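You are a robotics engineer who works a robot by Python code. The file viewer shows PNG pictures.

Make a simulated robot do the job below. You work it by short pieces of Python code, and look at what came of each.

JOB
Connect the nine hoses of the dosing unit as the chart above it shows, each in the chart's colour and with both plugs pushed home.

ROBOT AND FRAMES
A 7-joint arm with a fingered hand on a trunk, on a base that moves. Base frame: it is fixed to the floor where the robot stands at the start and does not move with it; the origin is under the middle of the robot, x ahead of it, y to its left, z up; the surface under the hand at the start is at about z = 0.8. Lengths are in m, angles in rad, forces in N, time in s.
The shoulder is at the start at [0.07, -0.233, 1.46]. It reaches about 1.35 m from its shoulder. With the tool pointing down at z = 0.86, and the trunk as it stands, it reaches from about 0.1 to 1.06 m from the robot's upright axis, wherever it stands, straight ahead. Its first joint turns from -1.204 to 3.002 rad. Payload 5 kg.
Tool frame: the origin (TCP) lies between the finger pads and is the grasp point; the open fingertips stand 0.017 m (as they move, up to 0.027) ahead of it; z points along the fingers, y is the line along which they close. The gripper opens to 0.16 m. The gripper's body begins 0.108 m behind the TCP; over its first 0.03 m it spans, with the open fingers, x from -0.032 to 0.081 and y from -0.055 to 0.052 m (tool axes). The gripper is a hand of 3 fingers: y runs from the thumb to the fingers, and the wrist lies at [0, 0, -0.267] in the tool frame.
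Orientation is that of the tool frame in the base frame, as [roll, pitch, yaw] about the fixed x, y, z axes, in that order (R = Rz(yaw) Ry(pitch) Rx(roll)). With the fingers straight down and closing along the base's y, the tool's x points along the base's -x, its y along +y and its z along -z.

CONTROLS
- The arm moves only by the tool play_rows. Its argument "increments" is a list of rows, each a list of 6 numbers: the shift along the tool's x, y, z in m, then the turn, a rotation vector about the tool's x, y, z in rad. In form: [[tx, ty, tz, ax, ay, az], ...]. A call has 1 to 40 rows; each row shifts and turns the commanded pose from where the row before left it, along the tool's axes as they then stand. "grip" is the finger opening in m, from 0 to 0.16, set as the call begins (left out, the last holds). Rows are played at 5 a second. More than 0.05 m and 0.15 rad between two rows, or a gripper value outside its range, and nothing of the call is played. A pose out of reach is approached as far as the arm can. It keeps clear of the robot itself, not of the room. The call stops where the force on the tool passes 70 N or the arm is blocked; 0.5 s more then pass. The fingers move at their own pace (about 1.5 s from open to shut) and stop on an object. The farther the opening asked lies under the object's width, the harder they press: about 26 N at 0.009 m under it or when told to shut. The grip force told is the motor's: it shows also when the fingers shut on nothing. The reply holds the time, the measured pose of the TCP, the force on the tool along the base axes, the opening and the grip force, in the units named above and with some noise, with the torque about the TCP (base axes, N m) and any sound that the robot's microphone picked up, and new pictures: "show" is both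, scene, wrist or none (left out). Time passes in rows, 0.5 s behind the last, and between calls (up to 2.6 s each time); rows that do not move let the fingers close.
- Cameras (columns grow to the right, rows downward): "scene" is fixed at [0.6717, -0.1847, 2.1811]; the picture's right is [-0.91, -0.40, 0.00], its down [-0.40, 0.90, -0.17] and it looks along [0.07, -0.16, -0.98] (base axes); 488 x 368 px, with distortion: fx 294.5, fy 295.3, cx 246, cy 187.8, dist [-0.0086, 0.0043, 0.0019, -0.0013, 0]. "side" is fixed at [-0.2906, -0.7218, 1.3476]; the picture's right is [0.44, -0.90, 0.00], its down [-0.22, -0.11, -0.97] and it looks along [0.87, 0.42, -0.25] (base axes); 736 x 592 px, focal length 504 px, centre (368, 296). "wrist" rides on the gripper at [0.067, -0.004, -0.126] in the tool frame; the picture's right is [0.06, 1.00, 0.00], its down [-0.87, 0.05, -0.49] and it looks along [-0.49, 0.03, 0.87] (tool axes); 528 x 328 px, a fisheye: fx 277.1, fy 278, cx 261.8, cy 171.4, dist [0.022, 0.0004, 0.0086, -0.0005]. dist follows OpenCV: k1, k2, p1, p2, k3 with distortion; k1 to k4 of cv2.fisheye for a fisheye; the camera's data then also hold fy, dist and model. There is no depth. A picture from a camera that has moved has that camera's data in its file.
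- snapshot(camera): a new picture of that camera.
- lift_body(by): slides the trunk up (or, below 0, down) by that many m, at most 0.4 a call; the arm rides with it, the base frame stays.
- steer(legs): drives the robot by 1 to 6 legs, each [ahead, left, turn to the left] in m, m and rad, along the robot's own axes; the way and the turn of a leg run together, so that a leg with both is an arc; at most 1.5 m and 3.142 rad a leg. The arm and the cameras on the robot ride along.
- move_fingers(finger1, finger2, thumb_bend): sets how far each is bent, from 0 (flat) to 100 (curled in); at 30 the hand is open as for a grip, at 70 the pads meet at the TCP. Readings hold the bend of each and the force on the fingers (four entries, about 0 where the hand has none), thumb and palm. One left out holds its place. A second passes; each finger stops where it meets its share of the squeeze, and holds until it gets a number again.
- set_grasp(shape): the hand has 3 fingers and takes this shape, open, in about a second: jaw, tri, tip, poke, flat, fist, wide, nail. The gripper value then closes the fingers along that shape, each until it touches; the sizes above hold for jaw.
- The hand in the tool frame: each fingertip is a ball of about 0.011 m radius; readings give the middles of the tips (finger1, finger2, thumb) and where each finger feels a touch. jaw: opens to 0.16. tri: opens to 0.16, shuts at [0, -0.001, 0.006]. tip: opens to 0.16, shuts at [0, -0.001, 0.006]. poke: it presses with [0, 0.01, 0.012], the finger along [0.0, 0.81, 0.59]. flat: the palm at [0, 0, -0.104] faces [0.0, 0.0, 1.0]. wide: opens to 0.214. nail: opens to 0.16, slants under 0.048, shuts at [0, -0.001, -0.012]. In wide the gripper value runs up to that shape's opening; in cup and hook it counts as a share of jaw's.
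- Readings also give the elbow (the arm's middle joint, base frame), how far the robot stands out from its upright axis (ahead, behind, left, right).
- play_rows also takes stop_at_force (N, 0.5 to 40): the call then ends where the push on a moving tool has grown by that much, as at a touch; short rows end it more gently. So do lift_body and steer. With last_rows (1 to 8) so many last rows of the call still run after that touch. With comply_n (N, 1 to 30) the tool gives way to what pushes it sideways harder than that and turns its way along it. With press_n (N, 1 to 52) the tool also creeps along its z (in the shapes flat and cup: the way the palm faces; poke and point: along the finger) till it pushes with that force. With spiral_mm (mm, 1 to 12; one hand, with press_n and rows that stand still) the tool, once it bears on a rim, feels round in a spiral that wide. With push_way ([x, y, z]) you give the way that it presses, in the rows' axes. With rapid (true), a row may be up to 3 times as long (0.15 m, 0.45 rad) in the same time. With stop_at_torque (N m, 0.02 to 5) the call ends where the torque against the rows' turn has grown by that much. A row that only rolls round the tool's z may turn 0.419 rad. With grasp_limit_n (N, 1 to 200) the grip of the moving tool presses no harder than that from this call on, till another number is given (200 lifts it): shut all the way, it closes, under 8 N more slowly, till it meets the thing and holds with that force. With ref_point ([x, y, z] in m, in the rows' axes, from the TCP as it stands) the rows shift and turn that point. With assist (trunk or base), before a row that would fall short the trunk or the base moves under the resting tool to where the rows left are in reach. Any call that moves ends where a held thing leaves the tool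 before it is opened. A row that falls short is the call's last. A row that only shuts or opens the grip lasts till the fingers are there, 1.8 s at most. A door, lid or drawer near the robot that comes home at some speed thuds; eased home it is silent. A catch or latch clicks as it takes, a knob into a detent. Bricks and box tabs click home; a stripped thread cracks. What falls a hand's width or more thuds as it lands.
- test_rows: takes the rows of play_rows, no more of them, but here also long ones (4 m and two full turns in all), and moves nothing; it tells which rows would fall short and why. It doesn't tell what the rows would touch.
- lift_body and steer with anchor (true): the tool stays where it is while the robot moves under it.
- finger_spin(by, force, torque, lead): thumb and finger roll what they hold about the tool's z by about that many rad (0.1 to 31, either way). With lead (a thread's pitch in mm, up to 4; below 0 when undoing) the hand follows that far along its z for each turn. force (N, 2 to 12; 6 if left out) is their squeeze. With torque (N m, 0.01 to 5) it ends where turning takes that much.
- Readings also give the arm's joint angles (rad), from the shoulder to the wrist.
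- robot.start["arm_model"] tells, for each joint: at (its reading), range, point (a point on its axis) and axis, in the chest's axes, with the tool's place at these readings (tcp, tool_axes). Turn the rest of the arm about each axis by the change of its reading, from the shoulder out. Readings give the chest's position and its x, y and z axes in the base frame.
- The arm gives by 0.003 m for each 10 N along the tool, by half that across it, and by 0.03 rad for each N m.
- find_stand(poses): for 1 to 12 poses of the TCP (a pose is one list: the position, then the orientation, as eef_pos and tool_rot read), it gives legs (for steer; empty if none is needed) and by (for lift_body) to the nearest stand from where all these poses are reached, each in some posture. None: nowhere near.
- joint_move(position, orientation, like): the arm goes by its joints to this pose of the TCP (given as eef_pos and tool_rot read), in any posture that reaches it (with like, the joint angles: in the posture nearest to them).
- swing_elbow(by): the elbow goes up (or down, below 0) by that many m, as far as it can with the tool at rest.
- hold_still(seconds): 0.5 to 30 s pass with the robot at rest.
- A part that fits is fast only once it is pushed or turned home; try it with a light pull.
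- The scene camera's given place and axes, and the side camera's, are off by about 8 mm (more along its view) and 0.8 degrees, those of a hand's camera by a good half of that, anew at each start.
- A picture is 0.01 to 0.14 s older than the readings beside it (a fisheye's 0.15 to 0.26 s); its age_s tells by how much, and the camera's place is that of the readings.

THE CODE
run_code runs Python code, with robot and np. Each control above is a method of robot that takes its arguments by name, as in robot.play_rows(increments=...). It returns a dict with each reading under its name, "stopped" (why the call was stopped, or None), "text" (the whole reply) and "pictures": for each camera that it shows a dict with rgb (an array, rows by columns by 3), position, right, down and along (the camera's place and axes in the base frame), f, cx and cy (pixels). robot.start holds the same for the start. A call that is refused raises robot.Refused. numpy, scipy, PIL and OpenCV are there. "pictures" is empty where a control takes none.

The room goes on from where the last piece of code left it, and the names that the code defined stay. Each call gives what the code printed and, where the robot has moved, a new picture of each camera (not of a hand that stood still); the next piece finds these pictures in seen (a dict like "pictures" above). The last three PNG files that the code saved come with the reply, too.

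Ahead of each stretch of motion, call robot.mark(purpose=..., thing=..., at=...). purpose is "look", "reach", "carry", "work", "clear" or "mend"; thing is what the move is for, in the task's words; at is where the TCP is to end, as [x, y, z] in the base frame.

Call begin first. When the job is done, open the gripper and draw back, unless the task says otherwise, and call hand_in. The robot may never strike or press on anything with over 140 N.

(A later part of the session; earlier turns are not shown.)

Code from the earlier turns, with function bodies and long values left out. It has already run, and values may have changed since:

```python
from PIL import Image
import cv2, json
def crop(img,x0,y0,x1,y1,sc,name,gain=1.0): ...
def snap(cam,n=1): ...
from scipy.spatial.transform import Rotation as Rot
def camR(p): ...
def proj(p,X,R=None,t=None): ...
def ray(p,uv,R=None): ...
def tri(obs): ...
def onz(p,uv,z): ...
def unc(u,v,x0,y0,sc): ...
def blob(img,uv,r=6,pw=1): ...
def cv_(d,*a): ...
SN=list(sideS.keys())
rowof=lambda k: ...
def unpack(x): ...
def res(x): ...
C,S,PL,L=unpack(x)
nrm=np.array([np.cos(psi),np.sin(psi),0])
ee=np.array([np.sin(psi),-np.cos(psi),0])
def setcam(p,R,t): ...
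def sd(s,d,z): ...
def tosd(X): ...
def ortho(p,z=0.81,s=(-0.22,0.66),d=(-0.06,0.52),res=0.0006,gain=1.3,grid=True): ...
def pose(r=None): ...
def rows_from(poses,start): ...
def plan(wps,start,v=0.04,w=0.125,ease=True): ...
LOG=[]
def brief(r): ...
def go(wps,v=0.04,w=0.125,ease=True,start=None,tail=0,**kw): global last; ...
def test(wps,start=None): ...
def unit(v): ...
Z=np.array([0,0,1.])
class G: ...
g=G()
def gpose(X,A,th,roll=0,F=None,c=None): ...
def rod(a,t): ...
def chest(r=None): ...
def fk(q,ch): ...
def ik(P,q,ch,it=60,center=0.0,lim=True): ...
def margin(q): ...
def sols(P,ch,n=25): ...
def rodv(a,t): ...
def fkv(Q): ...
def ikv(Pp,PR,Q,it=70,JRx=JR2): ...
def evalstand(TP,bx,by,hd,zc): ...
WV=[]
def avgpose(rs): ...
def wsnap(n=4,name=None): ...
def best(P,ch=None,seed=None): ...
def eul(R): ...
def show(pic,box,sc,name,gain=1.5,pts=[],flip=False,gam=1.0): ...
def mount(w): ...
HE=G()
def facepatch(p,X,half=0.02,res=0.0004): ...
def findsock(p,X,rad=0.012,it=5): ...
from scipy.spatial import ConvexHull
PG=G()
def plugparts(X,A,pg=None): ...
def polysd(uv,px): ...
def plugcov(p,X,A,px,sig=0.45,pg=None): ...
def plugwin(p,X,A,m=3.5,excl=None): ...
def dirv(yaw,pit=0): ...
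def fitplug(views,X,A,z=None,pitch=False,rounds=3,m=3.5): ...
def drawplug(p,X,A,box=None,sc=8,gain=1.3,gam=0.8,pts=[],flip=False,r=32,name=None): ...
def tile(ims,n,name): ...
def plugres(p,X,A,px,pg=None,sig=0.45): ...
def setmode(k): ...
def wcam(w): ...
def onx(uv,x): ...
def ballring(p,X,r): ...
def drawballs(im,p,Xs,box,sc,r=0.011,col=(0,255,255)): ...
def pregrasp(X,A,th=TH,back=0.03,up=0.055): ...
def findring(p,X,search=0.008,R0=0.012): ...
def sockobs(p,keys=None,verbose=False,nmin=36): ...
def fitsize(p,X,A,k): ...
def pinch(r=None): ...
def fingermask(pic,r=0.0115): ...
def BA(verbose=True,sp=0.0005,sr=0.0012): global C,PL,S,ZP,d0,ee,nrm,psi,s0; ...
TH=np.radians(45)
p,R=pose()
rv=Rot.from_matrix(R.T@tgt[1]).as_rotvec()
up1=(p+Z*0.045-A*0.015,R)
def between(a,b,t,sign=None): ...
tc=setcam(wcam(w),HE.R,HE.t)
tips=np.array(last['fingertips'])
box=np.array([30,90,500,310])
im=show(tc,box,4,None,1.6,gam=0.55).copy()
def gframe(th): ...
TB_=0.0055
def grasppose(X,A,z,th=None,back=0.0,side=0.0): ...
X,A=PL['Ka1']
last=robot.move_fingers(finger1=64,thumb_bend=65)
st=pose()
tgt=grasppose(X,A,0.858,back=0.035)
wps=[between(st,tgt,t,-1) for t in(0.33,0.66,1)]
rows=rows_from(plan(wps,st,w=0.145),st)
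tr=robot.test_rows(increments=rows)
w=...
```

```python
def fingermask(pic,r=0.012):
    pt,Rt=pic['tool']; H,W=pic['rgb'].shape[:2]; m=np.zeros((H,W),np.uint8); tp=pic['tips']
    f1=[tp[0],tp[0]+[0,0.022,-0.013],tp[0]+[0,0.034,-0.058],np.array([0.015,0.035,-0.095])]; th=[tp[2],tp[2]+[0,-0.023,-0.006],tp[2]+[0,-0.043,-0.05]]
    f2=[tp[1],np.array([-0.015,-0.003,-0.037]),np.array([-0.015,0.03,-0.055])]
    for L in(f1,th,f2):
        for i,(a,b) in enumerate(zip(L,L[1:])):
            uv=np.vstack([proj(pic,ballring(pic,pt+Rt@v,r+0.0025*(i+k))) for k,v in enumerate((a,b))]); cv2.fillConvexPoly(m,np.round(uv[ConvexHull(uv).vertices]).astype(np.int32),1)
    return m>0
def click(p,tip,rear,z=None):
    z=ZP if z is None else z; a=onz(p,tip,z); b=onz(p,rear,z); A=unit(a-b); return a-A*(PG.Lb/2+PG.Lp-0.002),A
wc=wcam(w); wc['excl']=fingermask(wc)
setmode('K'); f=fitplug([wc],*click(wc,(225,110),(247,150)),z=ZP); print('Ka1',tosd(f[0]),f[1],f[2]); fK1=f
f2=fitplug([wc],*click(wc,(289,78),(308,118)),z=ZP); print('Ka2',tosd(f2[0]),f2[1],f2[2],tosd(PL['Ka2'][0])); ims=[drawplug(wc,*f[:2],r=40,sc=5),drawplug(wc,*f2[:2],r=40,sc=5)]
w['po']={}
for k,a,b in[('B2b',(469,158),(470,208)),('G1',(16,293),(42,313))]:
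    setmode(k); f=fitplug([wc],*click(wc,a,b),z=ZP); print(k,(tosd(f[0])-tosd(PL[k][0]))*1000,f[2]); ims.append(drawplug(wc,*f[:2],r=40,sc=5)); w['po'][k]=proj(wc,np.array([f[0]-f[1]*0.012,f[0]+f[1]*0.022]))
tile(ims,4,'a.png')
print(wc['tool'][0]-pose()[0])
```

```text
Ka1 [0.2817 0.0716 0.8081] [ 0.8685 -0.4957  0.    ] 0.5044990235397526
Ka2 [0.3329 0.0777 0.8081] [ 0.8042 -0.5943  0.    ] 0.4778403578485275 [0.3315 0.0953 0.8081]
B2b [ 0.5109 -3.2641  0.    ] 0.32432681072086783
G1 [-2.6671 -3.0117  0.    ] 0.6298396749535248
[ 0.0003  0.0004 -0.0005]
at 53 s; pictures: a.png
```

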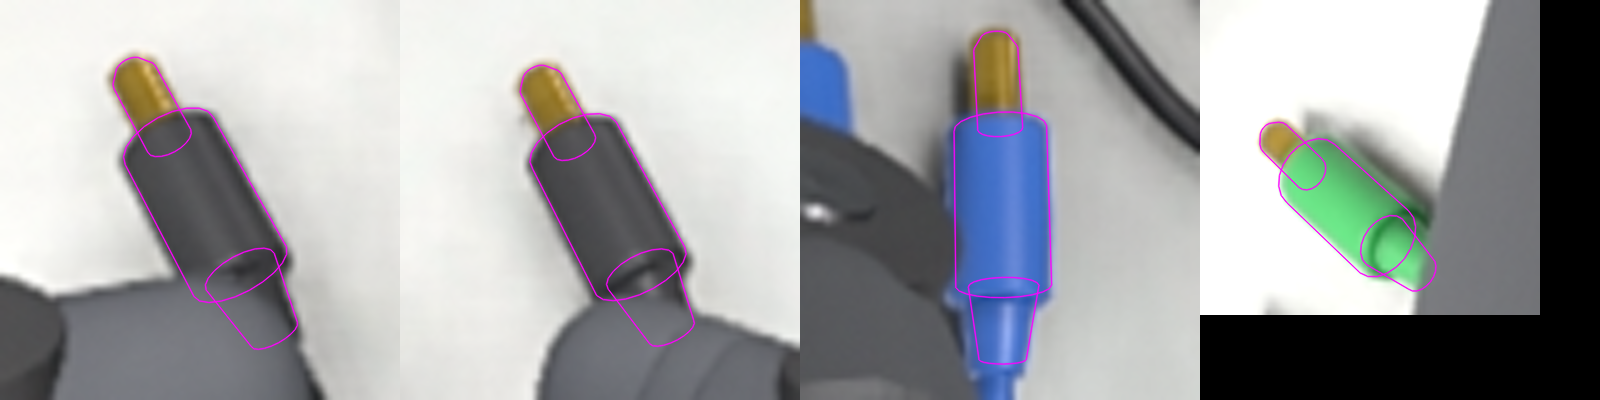

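```python
setmode('K'); y,m_=fitsize(wc,f2[0],f2[1],'K'); print(y)
f=fitplug([wc],*click(wc,(469,158),(470,208)),z=ZP); y,m_=fitsize(wc,f[0],f[1],'B'); print(y)
PG.Lb=0.0243; PG.rb=0.0075; PG.Lp=0.0142; PG.rp=0.0038
def refit_po(w,keys):
    wc=wcam(w); wc['excl']=fingermask(wc) if w['name'] in('Ka1pre',) else None
    for k in keys:
        setmode(k); a=onz(wc,w['po'][k][1],ZP); b=onz(wc,w['po'][k][0],ZP); A=unit(a-b)
        f=fitplug([wc],b+A*0.012,A,z=ZP,rounds=2); w['po'][k]=proj(wc,np.array([f[0]-f[1]*0.012,f[0]+f[1]*0.022]))
for v in WV:
    if v.get('po') and v['name'] in('Ka1pre','Ka2pre3','v2'): refit_po(v,list(v['po']))
BA()
wc=wcam(w); wc['excl']=fingermask(wc); setmode('K'); fK1=fitplug([wc],*click(wc,(225,110),(247,150)),z=ZP); print('Ka1',tosd(fK1[0]),fK1[1],fK1[2])
f2=fitplug([wc],*click(wc,(289,78),(308,118)),z=ZP); print('Ka2',tosd(f2[0]))
tc=setcam(wc,HE.R,HE.t); box=np.array([130,80,400,310]); im=drawplug(wc,*fK1[:2],box=box,sc=5,gam=0.7).copy(); drawballs(im,tc,w['tips'],box,5); Image.fromarray(im).save('a.png')
```

```text
[-0.8607  1.1078 -0.956   1.6095  0.6244  0.601   0.2697 -0.7644  2.5606]
[-0.1924  0.7885 -0.6606  1.5631  0.0786  0.339   0.1052 -0.1734  0.3046]
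Traceback (most recent call last):
  File "code46", line 11, in <module>
    if v.get('po') and v['name'] in('Ka1pre','Ka2pre3','v2'): refit_po(v,list(v['po']))
                                                              ~~~~~~~~^^^^^^^^^^^^^^^^^
  File "code46", line 9, in refit_po
    f=fitplug([wc],b+A*0.012,A,z=ZP,rounds=2); w['po'][k]=proj(wc,np.array([f[0]-f[1]*0.012,f[0]+f[1]*0.022]))
                                                                            ~^^^
TypeError: 'NoneType' object is not subscriptable
at 53 s; pictures: none, as the robot has not moved
```

```python
PG.Lb=0.0248; PG.rb=0.0075; PG.Lp=0.0145; PG.rp=0.0037; PG.rr=(0.0052,0.0037)
def refit_po(w,keys):
    wc=wcam(w); wc['excl']=fingermask(wc) if w['name'] in('Ka1pre',) else None
    for k in keys:
        setmode(k); a=onz(wc,w['po'][k][1],ZP); b=onz(wc,w['po'][k][0],ZP); A=unit(a-b)
        f=fitplug([wc],b+A*0.012,A,z=ZP,rounds=2)
        if f is not None: w['po'][k]=proj(wc,np.array([f[0]-f[1]*0.012,f[0]+f[1]*0.022]))
for v in WV:
    if v.get('po') and v['name'] in('Ka1pre','Ka2pre3','v2'): refit_po(v,list(v['po']))
BA()
wc=wcam(w); wc['excl']=fingermask(wc); setmode('K'); fK1=fitplug([wc],*click(wc,(225,110),(247,150)),z=ZP); print('Ka1',tosd(fK1[0]),fK1[1],fK1[2])
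f2=fitplug([wc],*click(wc,(289,78),(308,118)),z=ZP); print('Ka2',tosd(f2[0]))
tc=setcam(wc,HE.R,HE.t); box=np.array([130,80,400,310]); im=drawplug(wc,*fK1[:2],box=box,sc=5,gam=0.7).copy(); drawballs(im,tc,w['tips'],box,5); Image.fromarray(im).save('a.png')
```

```text
side [0.47, 0.87]; scene [0.65]; start [0.35, 0.3]; v1 [0.38, 0.39]; v2 [0.31, 0.45]; Ka2pre3 [0.11, 0.28]; v3 [0.45]; Ka2at [0.41]; Ka1pre [0.47]; 
[[ 0.004   0.0036 -0.0025  0.001   0.0019 -0.0094]
 [-0.0009 -0.0072  0.0071 -0.0033  0.0013  0.0045]
 [ 0.0001 -0.0036  0.0027  0.0002  0.0015  0.0089]] 
sig [0.0016 0.0022 0.0017 0.0005 0.0006 0.0008] intr [ 0.1554 -0.2387 -0.0012]
psi -21.386291266395638 d [0.8811 0.8814 0.8817 0.8817] 0.0006302686387136145 z [1.1711 1.0266 0.8847 0.8876] zp 0.8082951268188157 0.000436977332455593
[[-1.6969  0.3427  0.0931 -0.2646 -0.7558  0.2915]
 [-0.4157 -1.5918  0.2212  0.2947  0.5405  0.3991]
 [-0.3555  0.0457  0.5867  0.1658  0.0587 -1.7934]
 [ 0.1878 -0.522  -0.2722  0.3142  0.0997 -0.12  ]
 [ 0.5354 -0.0291  0.5402  0.4257  0.0596 -0.1903]
 [ 0.5502 -0.2709 -0.241  -0.8239 -0.6261 -0.0522]
 [-0.0013  0.1229 -0.3149 -0.4321  0.2239  0.0006]]
Ka1 [0.2824 0.0749 0.8083] [ 0.8647 -0.5023  0.    ] 0.3367759140467755
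Ka2 [0.3332 0.081  0.8083]
at 53 s; pictures: a.png
```

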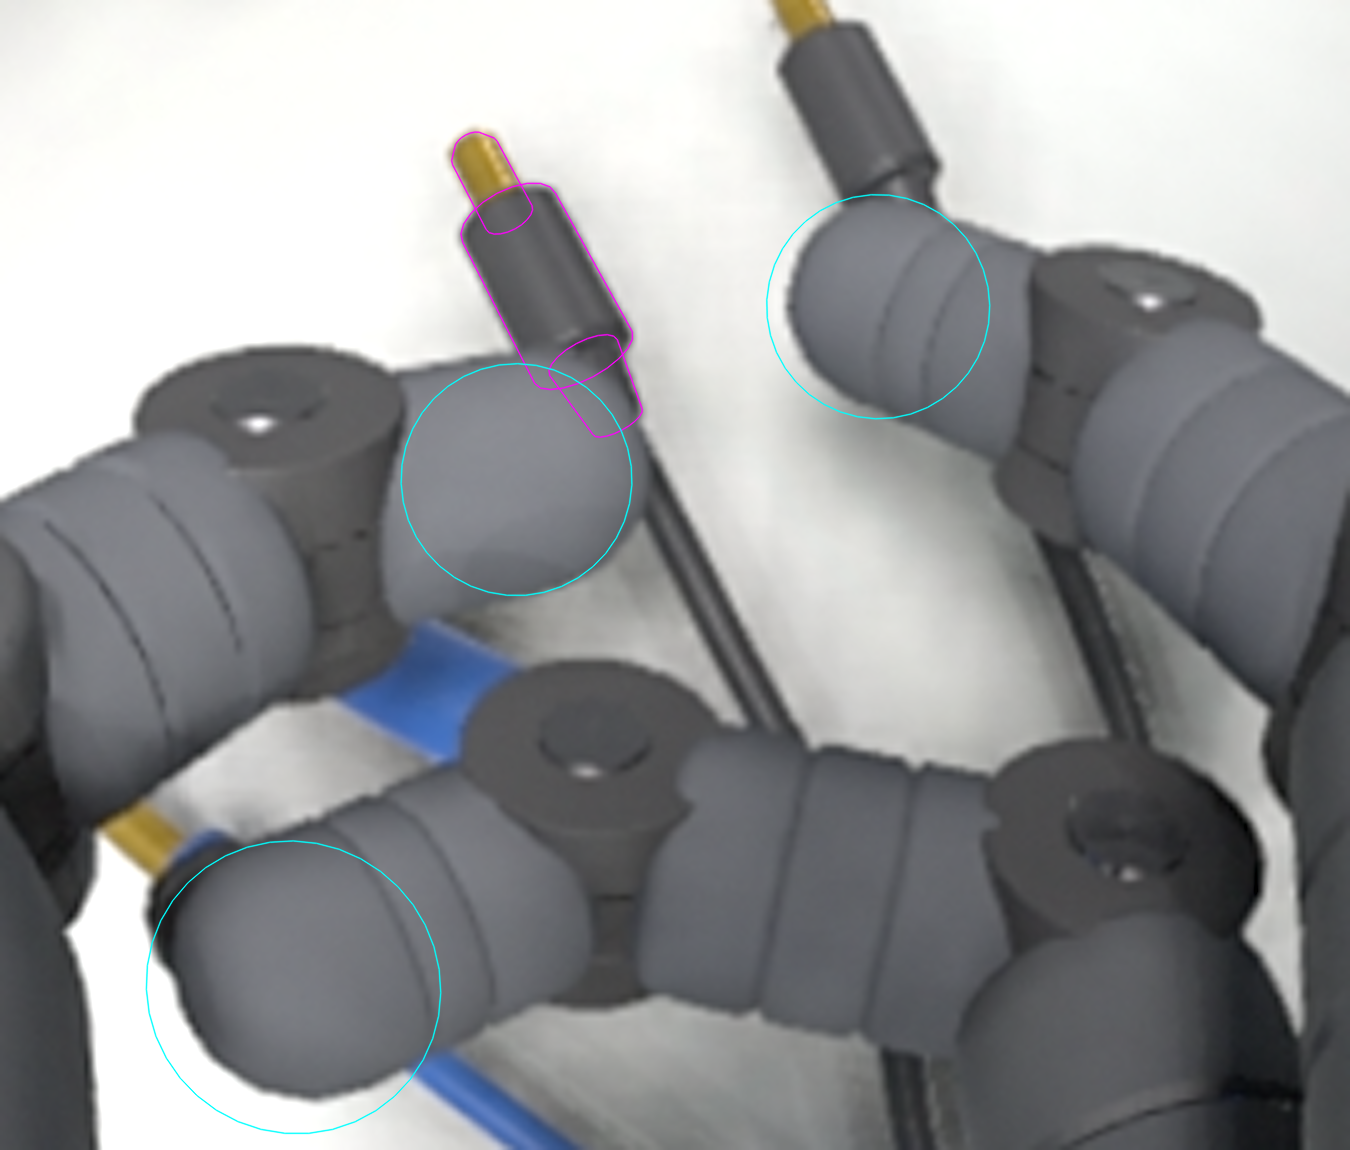

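```python
ST={'cmd':None,'ref':None}
def cur():
    return ST['cmd'] if (ST['cmd'] is not None and ST['ref'] is last) else pose()
def go(wps,v=0.04,w=0.135,ease=True,tail=0,quiet=False,**kw):
    global last
    st=cur(); ps=plan(wps,st,v,w,ease); rows=rows_from(ps,st)+[[0.]*6]*tail
    for i in range(0,len(rows),40):
        last=robot.play_rows(increments=rows[i:i+40],**kw); LOG.append(last)
        if last['stopped']: break
    ST['cmd']=ps[-1] if (not last['stopped'] and tail<2 and 'press_n' not in kw and 'comply_n' not in kw) else None; ST['ref']=last
    if not quiet or last['stopped']: brief(last)
    return last
def brief(r):
    F=np.array(r.get('mean force',r['wrist_force']))
    print('t',r['time'],'pinch sd',tosd(pinch(r)),'F(s,in,z)',np.round([F@ee,F@nrm,F[2]],1),'ff',[r['finger forces'][i] for i in(0,1,4)],'bend',r['bend'],'q',np.round(r['joint angles'],2))
    for l in r['text'].split('\n'):
        if l.split(':')[0] not in ('time','eef_pos','tool_rot','wrist_force','moment','opening','finger_force','shape','bend','finger forces','fingertips','joint angles','elbow','trunk travel left (down, up)','robot x, y, heading','stands out','chest position','chest axes','mean force',"joints allow a turn about the tool's z of"): print('  >',l[:200])
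X,A=fK1[:2]
go([grasppose(X,A,0.835,back=0.004),grasppose(X,A,0.820)],v=0.02,quiet=True)
go([grasppose(X,A,0.808)],v=0.002,ease=False,stop_at_force=2.0)
def inhand_view(name='a.png',X=None,A=None,box=(150,70,370,230),sc=7):
    w=wsnap(3,'tmp'); WV.pop(); wc=wcam(w); box=np.array(box)
    im=(drawplug(wc,X,A,box=box,sc=sc,gam=0.7) if X is not None else show(wc,box,sc,None,1.3,gam=0.7)).copy(); drawballs(im,setcam(wc,HE.R,HE.t),w['tips'][[0,2]],box,sc); Image.fromarray(im).save(name); return wc
wc=inhand_view('a.png',X,A); P=pinch(); print('rel',(P-X)@A,(P-X)@np.cross(Z,A),P[2])
```

```text
t 55.9 pinch sd [0.2815 0.0807 0.8138] F(s,in,z) [-0.9  1.7  0.1] ff [0.0, 0.2, 0.0] bend [64.0, 100.0, 65.0] q [ 1.2   0.99 -2.1   1.61 -0.46 -1.04 -1.73]
  > stopped in row 6: the force on the tool changed by as much as was asked; the commanded pose now lies on the row's line, as far along as the tool got
rel -0.005881778938142856 -9.446255489025163e-06 0.813767858481014
at 56 s; pictures: scene, wrist, side, a.png
```

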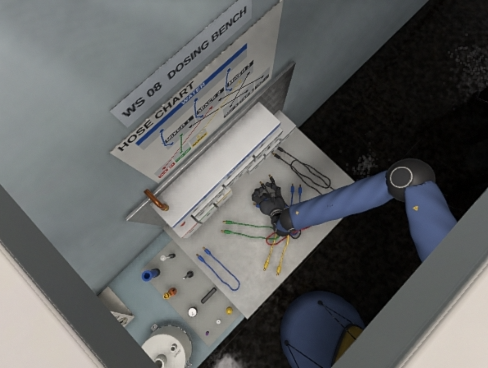

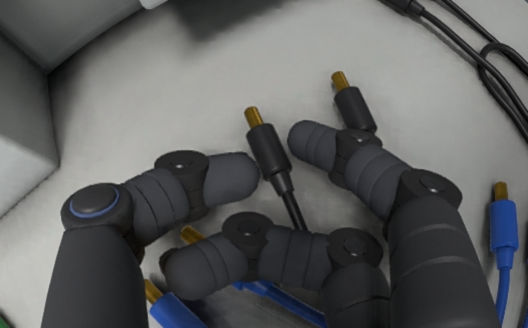

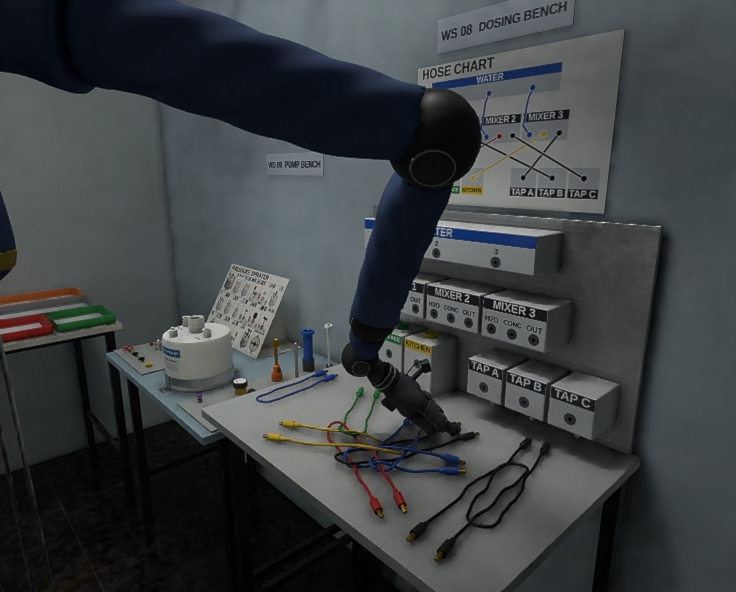

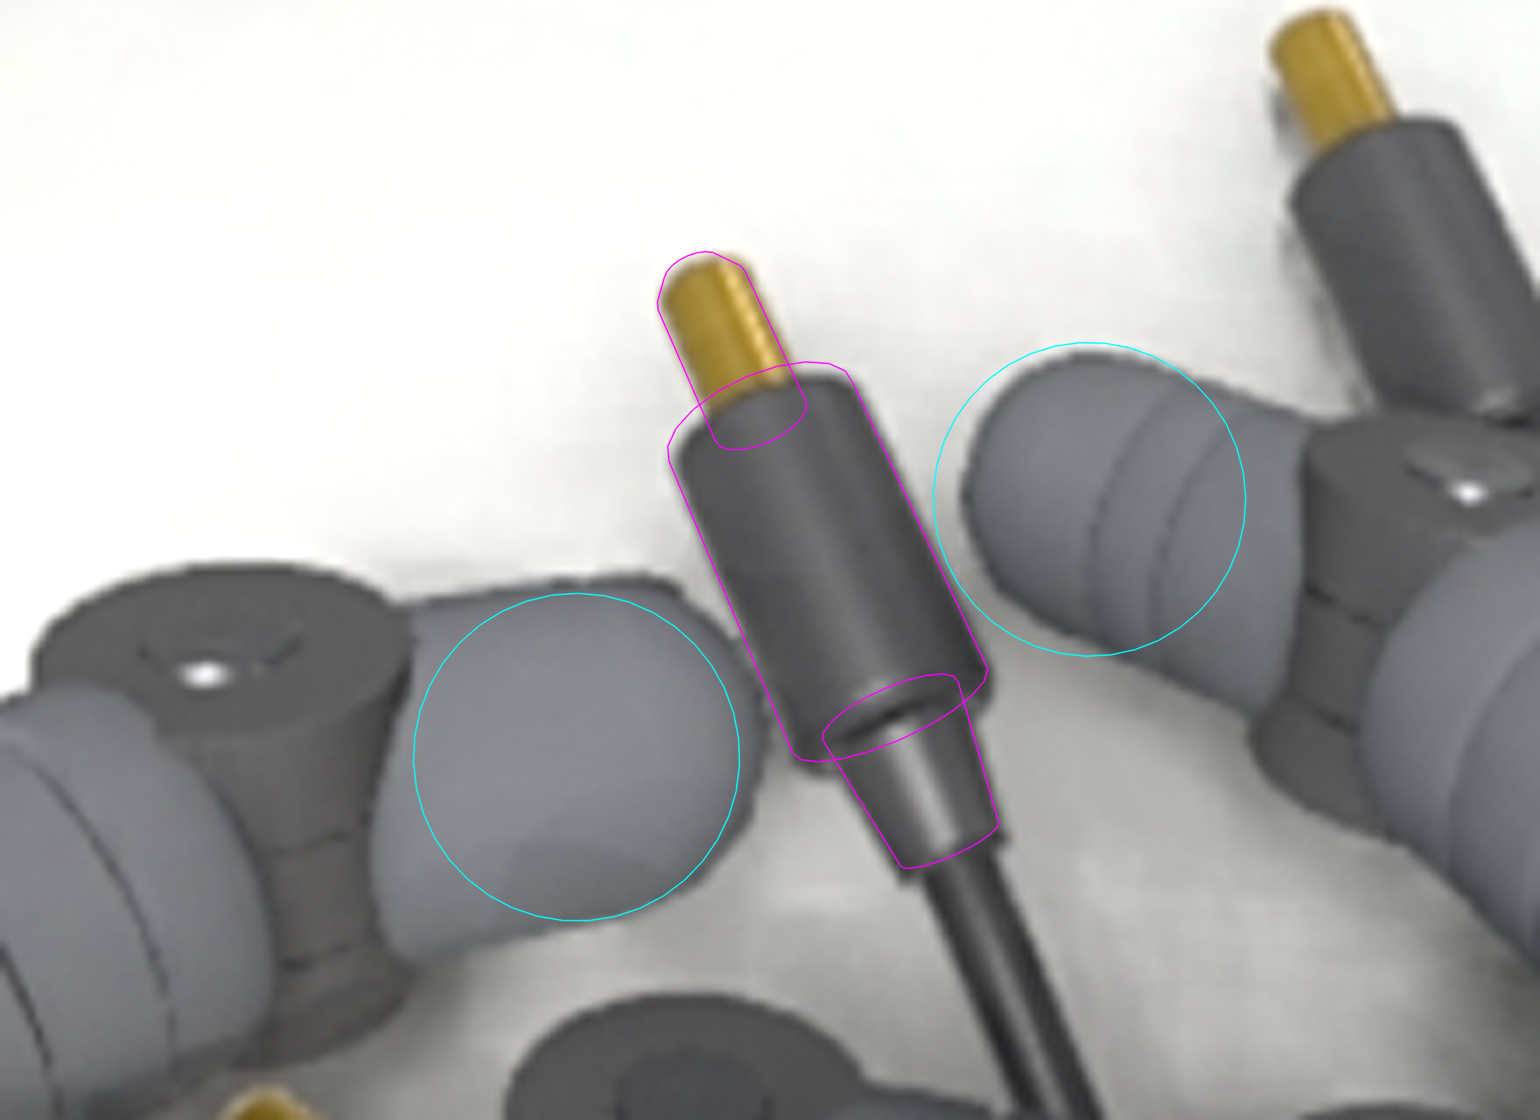

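```python
last=robot.move_fingers(finger1=70,thumb_bend=71); brief(last); print(last['fingertips'])
last=robot.hold_still(seconds=0.5); brief(last); print(last['fingertips'],last['finger_force'])
wc=inhand_view('a.png',X,A)
```

```text
t 57.0 pinch sd [0.281  0.0804 0.8165] F(s,in,z) [-0.7  0.1  4.6] ff [8.2, 0.0, 9.8] bend [64.0, 100.0, 71.0] q [ 1.2   0.99 -2.09  1.62 -0.47 -1.05 -1.72]
  > touch: [[0.01, 0.0156, 0.0112], -, [0.0069, -0.0001, 0.0099]]
[[0.0146, 0.021, 0.0095], [-0.0155, -0.0252, -0.0533], [0.0007, -0.0057, -0.0036]]
t 57.6 pinch sd [0.281  0.0804 0.8165] F(s,in,z) [-0.7 -0.1  5.6] ff [8.2, 0.0, 9.7] bend [64.0, 100.0, 71.0] q [ 1.2   0.99 -2.09  1.62 -0.47 -1.05 -1.72]
  > touch: [[0.0101, 0.0145, 0.0115], -, [0.0076, -0.0003, 0.0105]]
[[0.0146, 0.021, 0.0095], [-0.0155, -0.0252, -0.0533], [0.0007, -0.0057, -0.0036]] 9.0
at 58 s; pictures: scene, wrist, side, a.png
```

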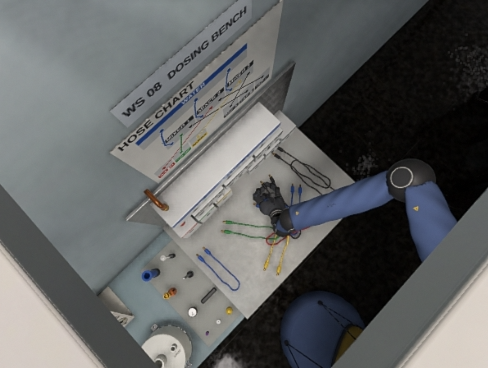

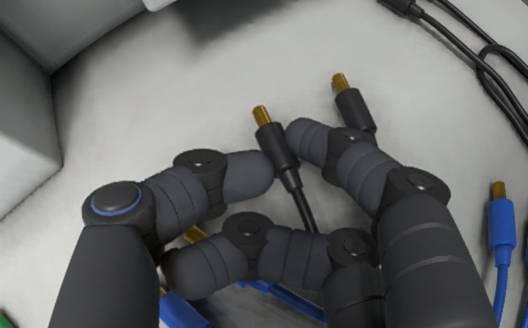

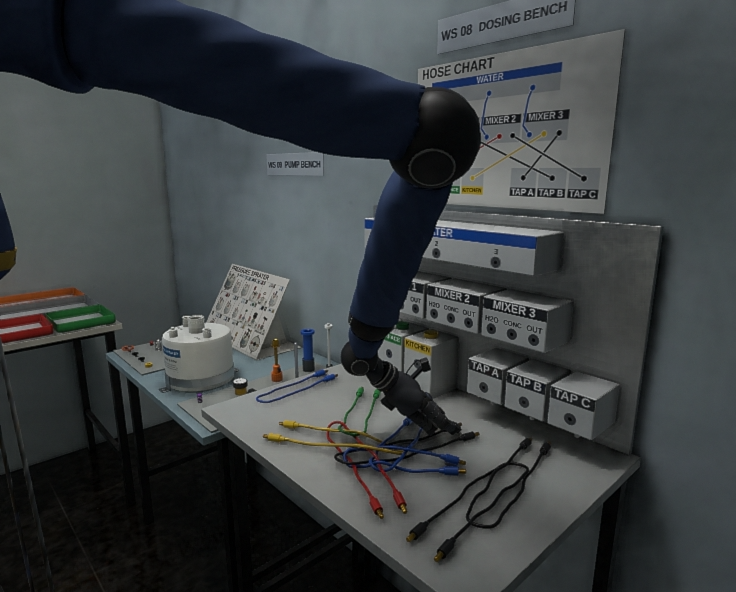

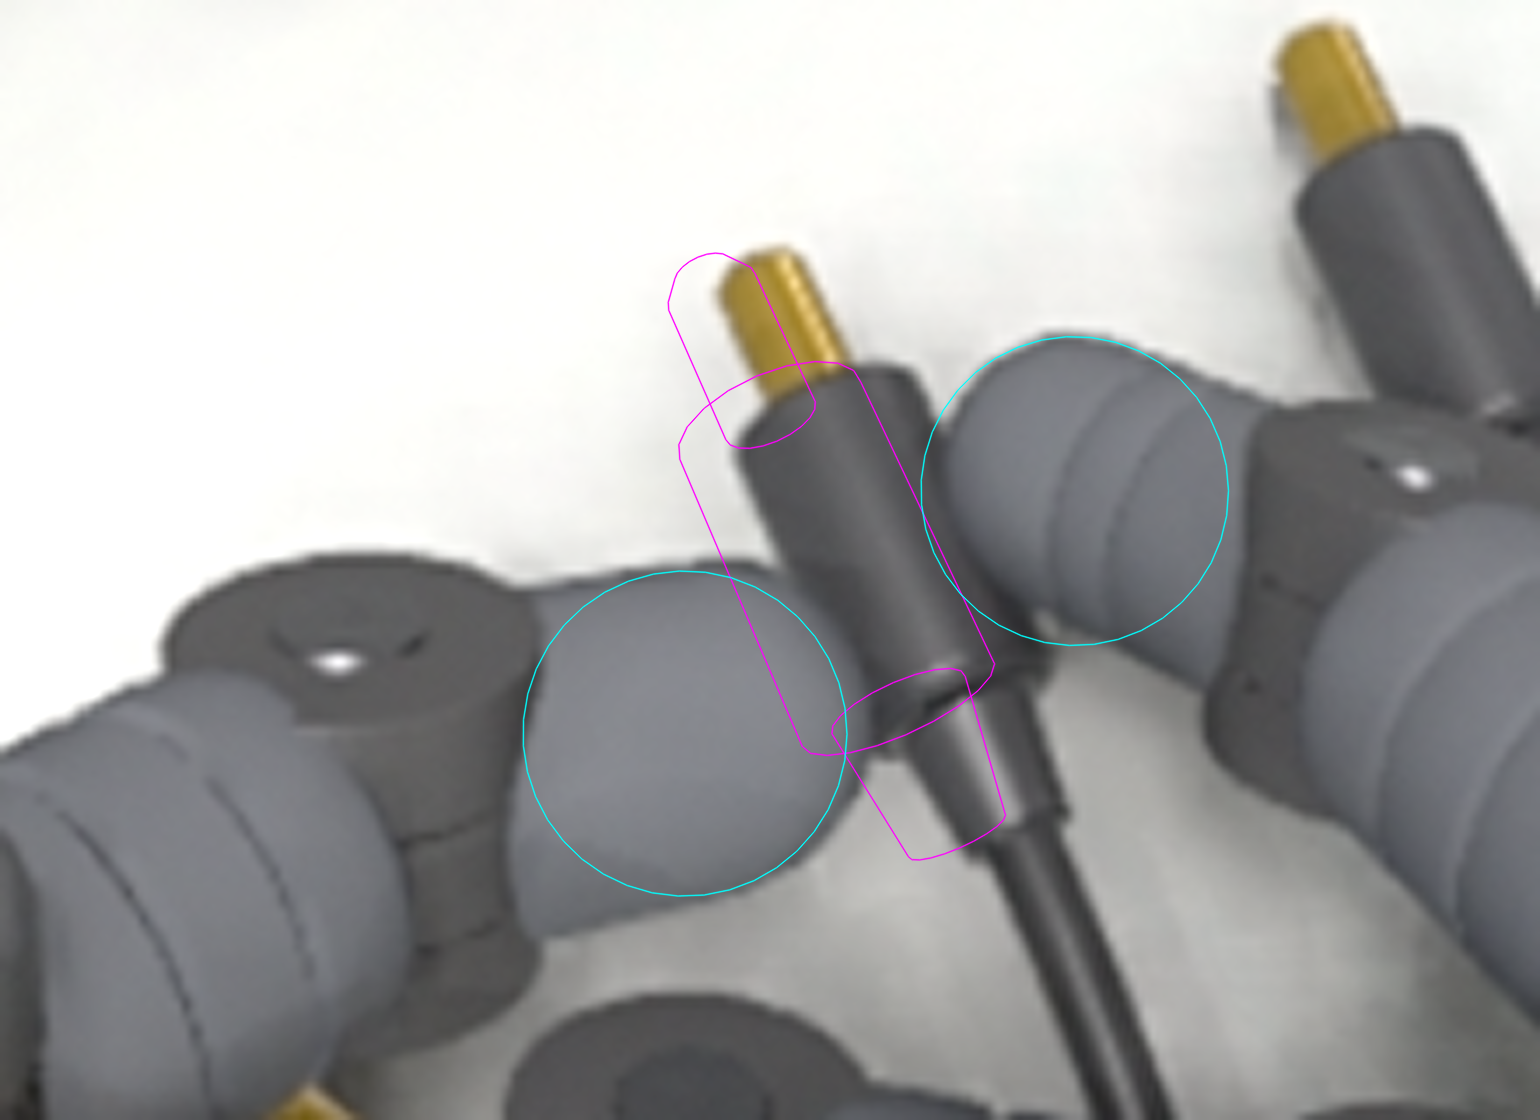

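```python
robot.mark(purpose='carry',thing='black hose plug to TAP A',at=[float(v) for v in gpose(S['TA']-nrm*0.018,nrm,TH)[0]])
p,R=pose()
go([(p+Z*0.03,R)],v=0.008,tail=3); print(last['fingertips'],last['finger_force'])
wc=inhand_view('a.png',X+Z*0.03,A)
```

```text
t 58.8 pinch sd [0.2807 0.0812 0.8309] F(s,in,z) [0.4 0.3 0.2] ff [0.1, 0.0, 0.2] bend [70.0, 100.0, 75.0] q [ 1.21  1.01 -2.08  1.64 -0.5  -1.06 -1.72]
  > stopped in row 5: the held thing left the tool; the commanded pose is now the measured one
[[0.0149, 0.0099, 0.0069], [-0.0148, -0.0236, -0.0516], [0.0007, 0.0, -0.0056]] 0.0
at 59 s; pictures: scene, wrist, side, a.png
```

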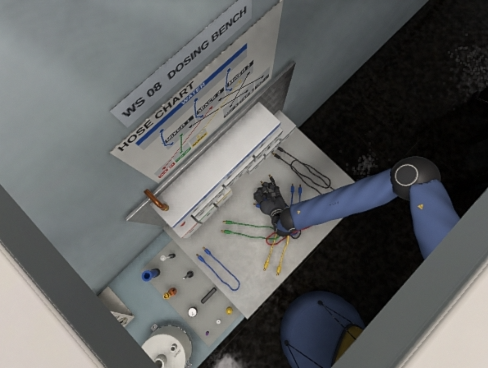

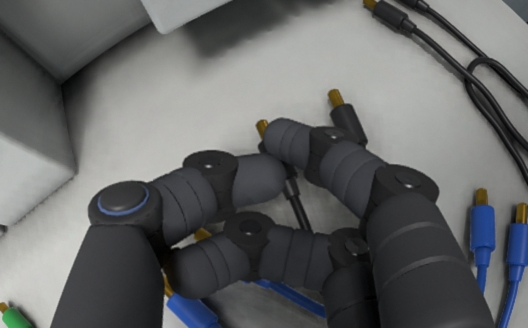

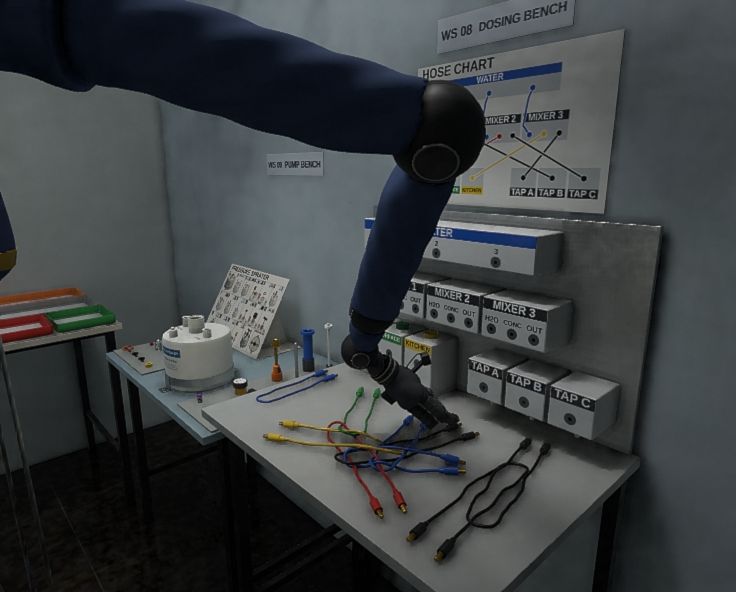

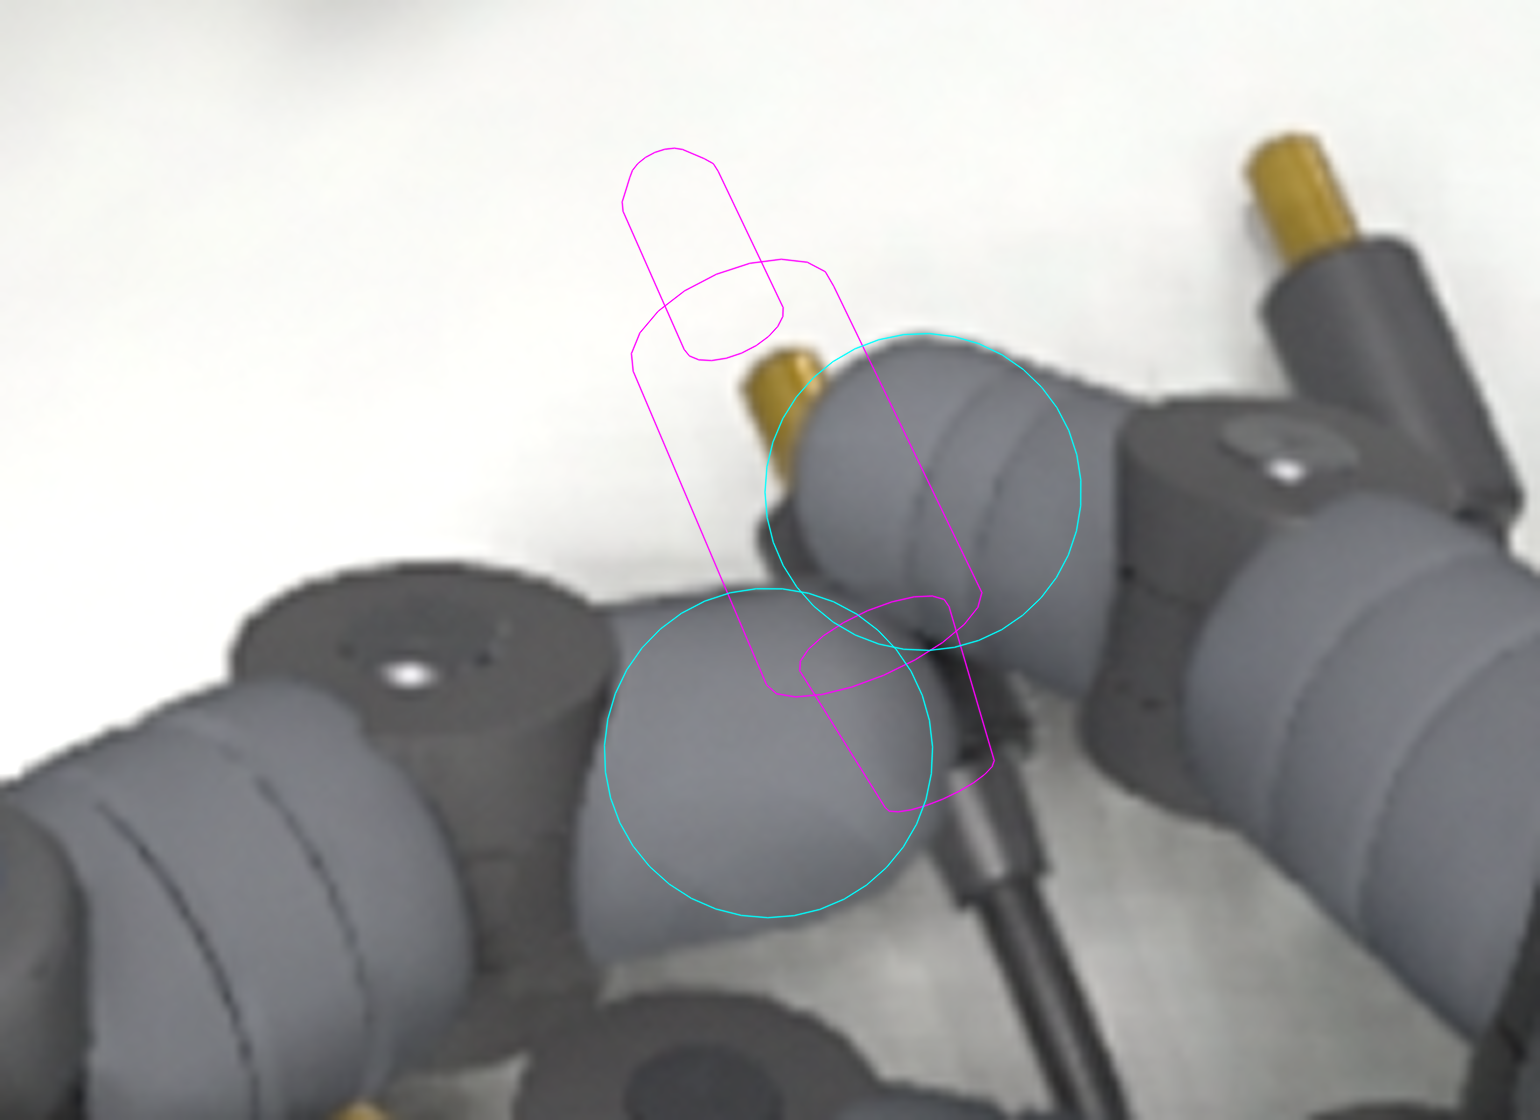

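```python
g.T=np.array([0,-0.0165,0.005]); g.Fc=np.array([-0.015,0.0145,0.0075]); g.c=(g.T+g.Fc)/2; g.u=unit(g.Fc-g.T); g.yaw=0.0
def handpts():
    # (point, radius) in the tool frame
    T=g.T; F2=g.Fc
    return dict(tT=(T,0.011),tN1=(T+[-0.0065,0.002,0.0135],0),tN2=(T+[0.0065,0.002,0.0135],0),tD=(T+[0,-0.02,-0.014],0.0115),tP=(np.array([0,-0.055,-0.053]),0.015),
      fT=(F2,0.0095),fN1=(F2+[-0.0056,-0.0015,0.0117],0),fN2=(F2+[0.0056,-0.0015,0.0117],0),fD=(F2+[0,0.02,-0.014],0.0105),fP=(np.array([-0.015,0.052,-0.054]),0.013),
      uT=(np.array([0.015,-0.0005,0.001]),0.0095),uN=(np.array([0.0206,-0.005,0.012]),0),uD=(np.array([0.015,0.022,-0.009]),0.0105),
      palm=(np.array([0,0,-0.125]),0.035),block=(np.array([-0.058,0,-0.115]),0),cam=(np.array([0.078,0,-0.125]),0.015),wrist=(np.array([0,0,-0.267]),0.048))
for th in(50,55,58,62):
    F=gframe(np.radians(th)); print(th,{k:tuple(int(round(x)) for x in (F.T@(v-g.c)+np.array([r,0,-r]))*1000) for k,(v,r) in handpts().items()})
TH=np.radians(56)
seeds=np.array([[1.1,1.1,-1.9,1.7,-0.5,-1.0,-2.0],[1.1,1.1,-1.9,1.7,-0.5,-1.0,-0.8],[0.6,1.2,-1.3,1.7,-0.3,-0.8,2.5],[1.3,1.0,-2.2,1.5,-1.2,0.2,1.0],[1.3,1.0,-2.2,1.5,-1.2,0.2,-1.0],[1.2,0.8,-1.6,1.8,-1.0,-0.8,-0.5]])
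for k in ['Ka2','Kb2','G1','Y1','R1','Kc1','B2a','B0b']:
    q,m,el=best(gpose(PL[k][0]+Z*0.006,PL[k][1],TH)); print(k,q.round(2),round(m,2),el.round(2))
for k in ['TA','TC','WASH','M1H','M3O','W1','W3']:
    P=gpose(S[k]-nrm*0.017,nrm,TH); q,m,el=best(P); q2,m2,el2=best(P,seed=seeds[0]); print(k,q.round(2),round(m,2),el.round(2),'|',q2.round(2),round(m2,2))
```

```text
50 {'tT': (11, 17, -11), 'tN1': (7, 12, -12), 'tN2': (15, 17, -4), 'tD': (-4, 36, -10), 'tP': (-38, 56, 8), 'fT': (10, -17, -10), 'fN1': (5, -19, -12), 'fN2': (12, -14, -4), 'fD': (4, -34, 6), 'fP': (-25, -46, 41), 'uT': (19, 10, 9), 'uN': (20, 15, 14), 'uD': (18, -10, 23), 'palm': (-61, 12, 55), 'block': (-123, -14, 44), 'cam': (-34, 46, 127), 'wrist': (-156, 22, 133)}
55 {'tT': (11, 17, -11), 'tN1': (8, 12, -12), 'tN2': (15, 17, -2), 'tD': (-4, 36, -11), 'tP': (-40, 56, 3), 'fT': (10, -17, -10), 'fN1': (6, -19, -11), 'fN2': (12, -14, -3), 'fD': (3, -34, 5), 'fP': (-30, -46, 37), 'uT': (18, 10, 10), 'uN': (19, 15, 15), 'uD': (15, -10, 23), 'palm': (-68, 12, 46), 'block': (-126, -14, 33), 'cam': (-46, 46, 122), 'wrist': (-171, 22, 114)}
58 {'tT': (11, 17, -11), 'tN1': (8, 12, -11), 'tN2': (15, 17, -1), 'tD': (-4, 36, -12), 'tP': (-41, 56, 0), 'fT': (10, -17, -10), 'fN1': (7, -19, -11), 'fN2': (12, -14, -3), 'fD': (2, -34, 5), 'fP': (-32, -46, 35), 'uT': (16, 10, 10), 'uN': (18, 15, 16), 'uD': (13, -10, 24), 'palm': (-72, 12, 40), 'block': (-128, -14, 27), 'cam': (-53, 46, 119), 'wrist': (-179, 22, 102)}
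62 {'tT': (11, 17, -11), 'tN1': (9, 12, -11), 'tN2': (15, 17, 0), 'tD': (-4, 36, -13), 'tP': (-42, 56, -4), 'fT': (10, -17, -10), 'fN1': (8, -19, -10), 'fN2': (13, -14, -2), 'fD': (1, -34, 4), 'fP': (-36, -46, 31), 'uT': (15, 10, 11), 'uN': (17, 15, 18), 'uD': (11, -10, 24), 'palm': (-77, 12, 33), 'block': (-129, -14, 18), 'cam': (-62, 46, 114), 'wrist': (-189, 22, 86)}
Ka2 [-0.13  0.72 -0.27  1.64  0.43 -0.84  1.95] 0.76 [-0.   -0.4   1.11]
Kb2 [-0.08  1.02 -0.31  1.31 -0.03 -0.19  2.25] 0.76 [ 0.03 -0.52  1.23]
G1 [ 0.22  0.9  -0.77  1.6  -0.01 -0.35  2.07] 0.92 [ 0.13 -0.47  1.18]
Y1 [ 0.66  1.07 -1.34  1.52 -0.67  0.58  1.38] 0.8 [ 0.21 -0.52  1.31]
R1 [ 1.36  0.61 -2.57  1.47 -1.41  0.13 -0.32] 0.0 [ 0.48 -0.35  1.41]
Kc1 [ 1.22  0.77 -2.57  0.88 -1.45  0.95 -0.38] 0.0 [ 0.4  -0.42  1.36]
B2a [ 1.29  0.74 -2.35  1.52 -1.41 -0.87 -1.02] 0.06 [ 0.43 -0.4   1.39]
B0b [ 0.38  0.39 -0.98  1.47  0.87 -0.99  1.65] 0.6 [ 0.24 -0.23  1.05]
TA [-0.06  0.82 -0.19  1.64  0.04 -0.74  2.09] 0.86 [ 0.03 -0.45  1.15] | [ 1.51  1.06 -2.57  1.64  0.23 -0.84 -3.  ] -0.03
TC [-0.21  1.1  -0.18  1.48 -0.02 -0.44  2.41] 0.6 [ 0.   -0.54  1.27] | [ 1.49  1.26 -2.57  1.47  0.36 -0.54 -3.  ] -0.3
WASH [ 0.39  0.41 -0.74  1.5   0.7  -1.01  1.61] 0.59 [ 0.24 -0.25  1.06] | [ 1.36  0.54 -2.17  1.51 -0.61 -1.1  -2.37] 0.4
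M1H [ 1.49  0.8  -2.05  1.78 -0.74 -1.12 -2.44] 0.48 [ 0.43 -0.43  1.49] | [ 1.49  0.81 -2.05  1.78 -0.74 -1.12 -2.44] 0.48
M3O [ 0.06  1.42 -0.59  1.77 -0.08 -0.67  2.8 ] 0.2 [ 0.06 -0.6   1.44] | [ 1.42  1.47 -2.1   1.77  0.01 -0.67 -3.  ] -0.48
W1 [ 1.66  0.84 -1.96  1.9  -1.14 -1.02 -2.2 ] 0.32 [ 0.42 -0.44  1.56] | [ 1.66  0.84 -1.96  1.9  -1.14 -1.02 -2.2 ] 0.32
W3 [ 0.03  0.89  0.22  1.96 -0.79 -1.02  2.57] 0.43 [ 0.07 -0.49  1.19] | [ 1.41  1.48 -1.72  1.97 -0.47 -0.83 -3.  ] -0.19
at 59 s; pictures: none, as the robot has not moved
```

```python
TP={k:gpose(PL[k][0]+Z*0.005,PL[k][1],TH) for k in ['Ka2','Kb2','G1','Y2','B1a','B0b','B2a']}
TP.update({k:gpose(S[k]-nrm*0.017,nrm,TH) for k in ['TC','WASH','M1H','M3O','W1','W3']})
TP.update({k+str(t):gpose(PL[k][0]+Z*0.005,PL[k][1],np.radians(t)) for k in ['R1','Kc1'] for t in(56,45)})
seeds=np.array([[0.0,0.8,-0.2,1.7,0.1,-0.8,2.0],[0.3,0.4,-0.5,1.7,0.6,-0.8,1.5],[0.7,1.1,-1.3,1.5,-0.6,0.5,1.4],[1.3,0.8,-2.3,1.3,-1.2,0.5,-0.3],[0,0.2,0.6,1.7,0,-1,1.8]])
print(list(TP))
for hd in [0,0.4]:
  for (s_,d_) in [(-0.03,1.0),(0.15,1.0),(0.35,1.0),(0.15,0.85),(0.35,0.85),(0.55,0.9)]:
    for zc in [1.54,1.42]:
        b=sd(s_,d_,0); o=evalstand(TP,b[0],b[1],hd,zc)
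        print(hd,s_,d_,zc,' '.join('%5.2f'%o[k][0] for k in TP))
```

```text
['Ka2', 'Kb2', 'G1', 'Y2', 'B1a', 'B0b', 'B2a', 'TC', 'WASH', 'M1H', 'M3O', 'W1', 'W3', 'R156', 'R145', 'Kc156', 'Kc145']
0 -0.03 1.0 1.54  0.85  1.07  0.95  0.75  0.83  0.64  0.35  0.97  0.67  0.51  0.75  0.36  0.52  0.04  0.11 -0.09  0.19
0 -0.03 1.0 1.42  0.67  0.91  0.76  0.73  0.63  0.49  0.25  0.88  0.55  0.41  0.60  0.25  0.07 -0.01  0.08 -0.28  0.28
0 0.15 1.0 1.54  0.73  1.01  0.97  0.75  0.82  0.50  0.18  0.90  0.57  0.42  0.59  0.24  0.30  0.00  0.08  0.04  0.23
0 0.15 1.0 1.42  0.62  0.87  0.79  0.72  0.61  0.36  0.09  0.74  0.44  0.25  0.40  0.23  0.36 -0.02  0.00  0.00  0.21
0 0.35 1.0 1.54  0.44  0.95  0.71  0.74  0.82  0.17  0.02  0.75  0.28  0.41  0.51  0.20  0.29 -0.12  0.07  0.13  0.30
0 0.35 1.0 1.42  0.33  0.76  0.75  0.71  0.66  0.26 -0.13  0.55  0.37  0.21  0.51  0.20  0.24 -0.05  0.04  0.13  0.28
0 0.15 0.85 1.54  0.60  0.79  0.73  0.68  0.61  0.30  0.11  0.64  0.32  0.23  0.39  0.09  0.23  0.00  0.11  0.22  0.28
0 0.15 0.85 1.42  0.45  0.59  0.52  0.45  0.38  0.18  0.03  0.45  0.20  0.09  0.26  0.13  0.11  0.00  0.05  0.15  0.25
0 0.35 0.85 1.54  0.36  0.76  0.76  0.79  0.74  0.21 -0.10  0.62  0.34  0.11  0.45  0.13  0.06  0.02  0.13  0.32  0.39
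0 0.35 0.85 1.42  0.25  0.54  0.67  0.58  0.53  0.08 -0.26  0.42  0.09  0.12  0.11  0.16  0.08  0.03  0.13  0.31  0.32
0 0.55 0.9 1.54  0.21  0.78  0.48  0.71  0.58 -1.03 -0.34  0.60 -0.29  0.19  0.29  0.07  0.17 -0.51  0.09  0.36  0.39
0 0.55 0.9 1.42  0.11  0.65  0.53  0.72  0.54 -1.00 -0.32  0.41  0.00  0.09  0.17  0.08  0.20 -0.09  0.12  0.37  0.39
0.4 -0.03 1.0 1.54  0.66  0.79  0.70  0.83  0.63  0.63  0.38  0.77  0.71  0.49  0.74  0.29  0.45  0.36  0.40  0.17  0.28
0.4 -0.03 1.0 1.42  0.60  0.70  0.65  0.62  0.57  0.51  0.29  0.71  0.56  0.38  0.49 -0.01  0.21  0.35  0.42 -0.16  0.19
0.4 0.15 1.0 1.54  0.77  0.79  0.85  0.79  0.72  0.45  0.21  0.71  0.51  0.41  0.58  0.11  0.27  0.20  0.22  0.19  0.36
0.4 0.15 1.0 1.42  0.58  0.74  0.64  0.59  0.50  0.34  0.14  0.66  0.37  0.12  0.41  0.08  0.35  0.18  0.21  0.00  0.15
0.4 0.35 1.0 1.54  0.48  0.87  0.94  0.86  0.79  0.53  0.07  0.75  0.51  0.29  0.49  0.14  0.14  0.10  0.18  0.29  0.35
0.4 0.35 1.0 1.42  0.38  0.70  0.75  0.67  0.58  0.29  0.01  0.56  0.29  0.14  0.45  0.13  0.01  0.06  0.08  0.17  0.21
0.4 0.15 0.85 1.54  0.58  0.60  0.63  0.58  0.54  0.32  0.11  0.52  0.35  0.26  0.31  0.04  0.11  0.15  0.18  0.36  0.51
0.4 0.15 0.85 1.42  0.34  0.53  0.40  0.35  0.30  0.22  0.03  0.40  0.23  0.08  0.17 -0.19  0.02  0.12  0.16  0.18  0.42
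0.4 0.35 0.85 1.54  0.37  0.68  0.76  0.65  0.62  0.20 -0.02  0.52  0.23  0.16  0.30  0.01  0.06  0.13  0.23  0.36  0.52
0.4 0.35 0.85 1.42  0.26  0.46  0.55  0.43  0.38  0.13 -0.26  0.32  0.15  0.03  0.15  0.00 -0.54  0.09  0.18  0.29  0.34
0.4 0.55 0.9 1.54  0.25  0.80  0.76  0.92  0.62  0.21 -0.13  0.62  0.39  0.13  0.32  0.10  0.08  0.02  0.19  0.40  0.43
0.4 0.55 0.9 1.42  0.15  0.59  0.66  0.72  0.49  0.32 -0.23  0.46  0.33  0.10  0.14  0.11  0.00  0.03  0.16  0.37  0.38
at 59 s; pictures: none, as the robot has not moved
```

```python
robot.mark(purpose='mend',thing='hand shape, then plug of the green hose',at=[float(v) for v in grasppose(*PL['G2'],0.813)[0]])
p,R=pose()
go([(p+Z*0.05-nrm*0.015,R),(p+Z*0.10-nrm*0.07-ee*0.04,R)],v=0.025,grip=0.05,tail=1); print(last['fingertips'])
X,A=PL['G2']; tgt=grasppose(X,A,0.93,back=0.06)
qa,m,el=best(tgt); print(qa,m,el)
qc=np.array(last['joint angles']); ch=chest()
for t in np.linspace(0,1,11):
    p_,R_,pts,ax=fk(qc+(qa-qc)*t,ch); print(tosd(p_),tosd(pts[5]),tosd(pts[3]))
st=pose(); wps=[between(st,tgt,t,+1) for t in(0.25,0.5,0.75,1)]
rows=rows_from(plan(wps,st,w=0.145),st); print(len(rows),robot.test_rows(increments=rows)['text'])
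```

```text
t 60.9 pinch sd [0.2308 0.1527 0.9171] F(s,in,z) [ 0.5  0.9 -0.3] ff [0.0, 0.2, 0.0] bend [57.0, 58.0, 58.0] q [ 1.2   1.08 -1.87  1.91 -1.01 -1.2  -1.38]
[[0.0147, 0.0355, 0.0067], [-0.0154, 0.0348, 0.006], [-0.0002, -0.0367, 0.0059]]
[-0.1545  0.3947  0.1523  1.9312 -0.5762 -0.6552  1.6592] 0.5820551180658642 [-0.0217 -0.2649  1.0248]
[0.231  0.1566 0.9316] [0.1469 0.3355 1.1106] [0.5069 0.4179 1.421 ]
[0.1263 0.1664 0.9155] [0.079  0.3382 1.1141] [0.481  0.4128 1.3757]
[0.0287 0.1833 0.9089] [0.0204 0.3439 1.1216] [0.4574 0.4177 1.3265]
[-0.0563  0.2013  0.9127] [-0.0256  0.3492  1.1325] [0.4368 0.4328 1.2753]
[-0.1235  0.2149  0.9255] [-0.0558  0.351   1.1446] [0.4195 0.4585 1.2242]
[-0.1682  0.2196  0.9434] [-0.068   0.348   1.1547] [0.4057 0.4945 1.1751]
[-0.1864  0.2135  0.9613] [-0.0606  0.3406  1.1592] [0.3954 0.5404 1.1299]
[-0.1746  0.1982  0.9732] [-0.0328  0.3318  1.1552] [0.3884 0.5955 1.0907]
[-0.131   0.1786  0.9743] [0.0156 0.3263 1.1411] [0.3842 0.6589 1.059 ]
[-0.0551  0.163   0.9625] [0.0832 0.3301 1.1177] [0.3823 0.7292 1.0366]
[0.0515 0.1612 0.9393] [0.1677 0.3496 1.0881] [0.3819 0.805  1.0248]
35 every row is in reach
fingertips at the last pose, as now bent (base frame): [[0.724, -0.213, 0.961], [0.712, -0.229, 0.939], [0.687, -0.162, 0.922]]
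at 61 s; pictures: scene, wrist, side
```

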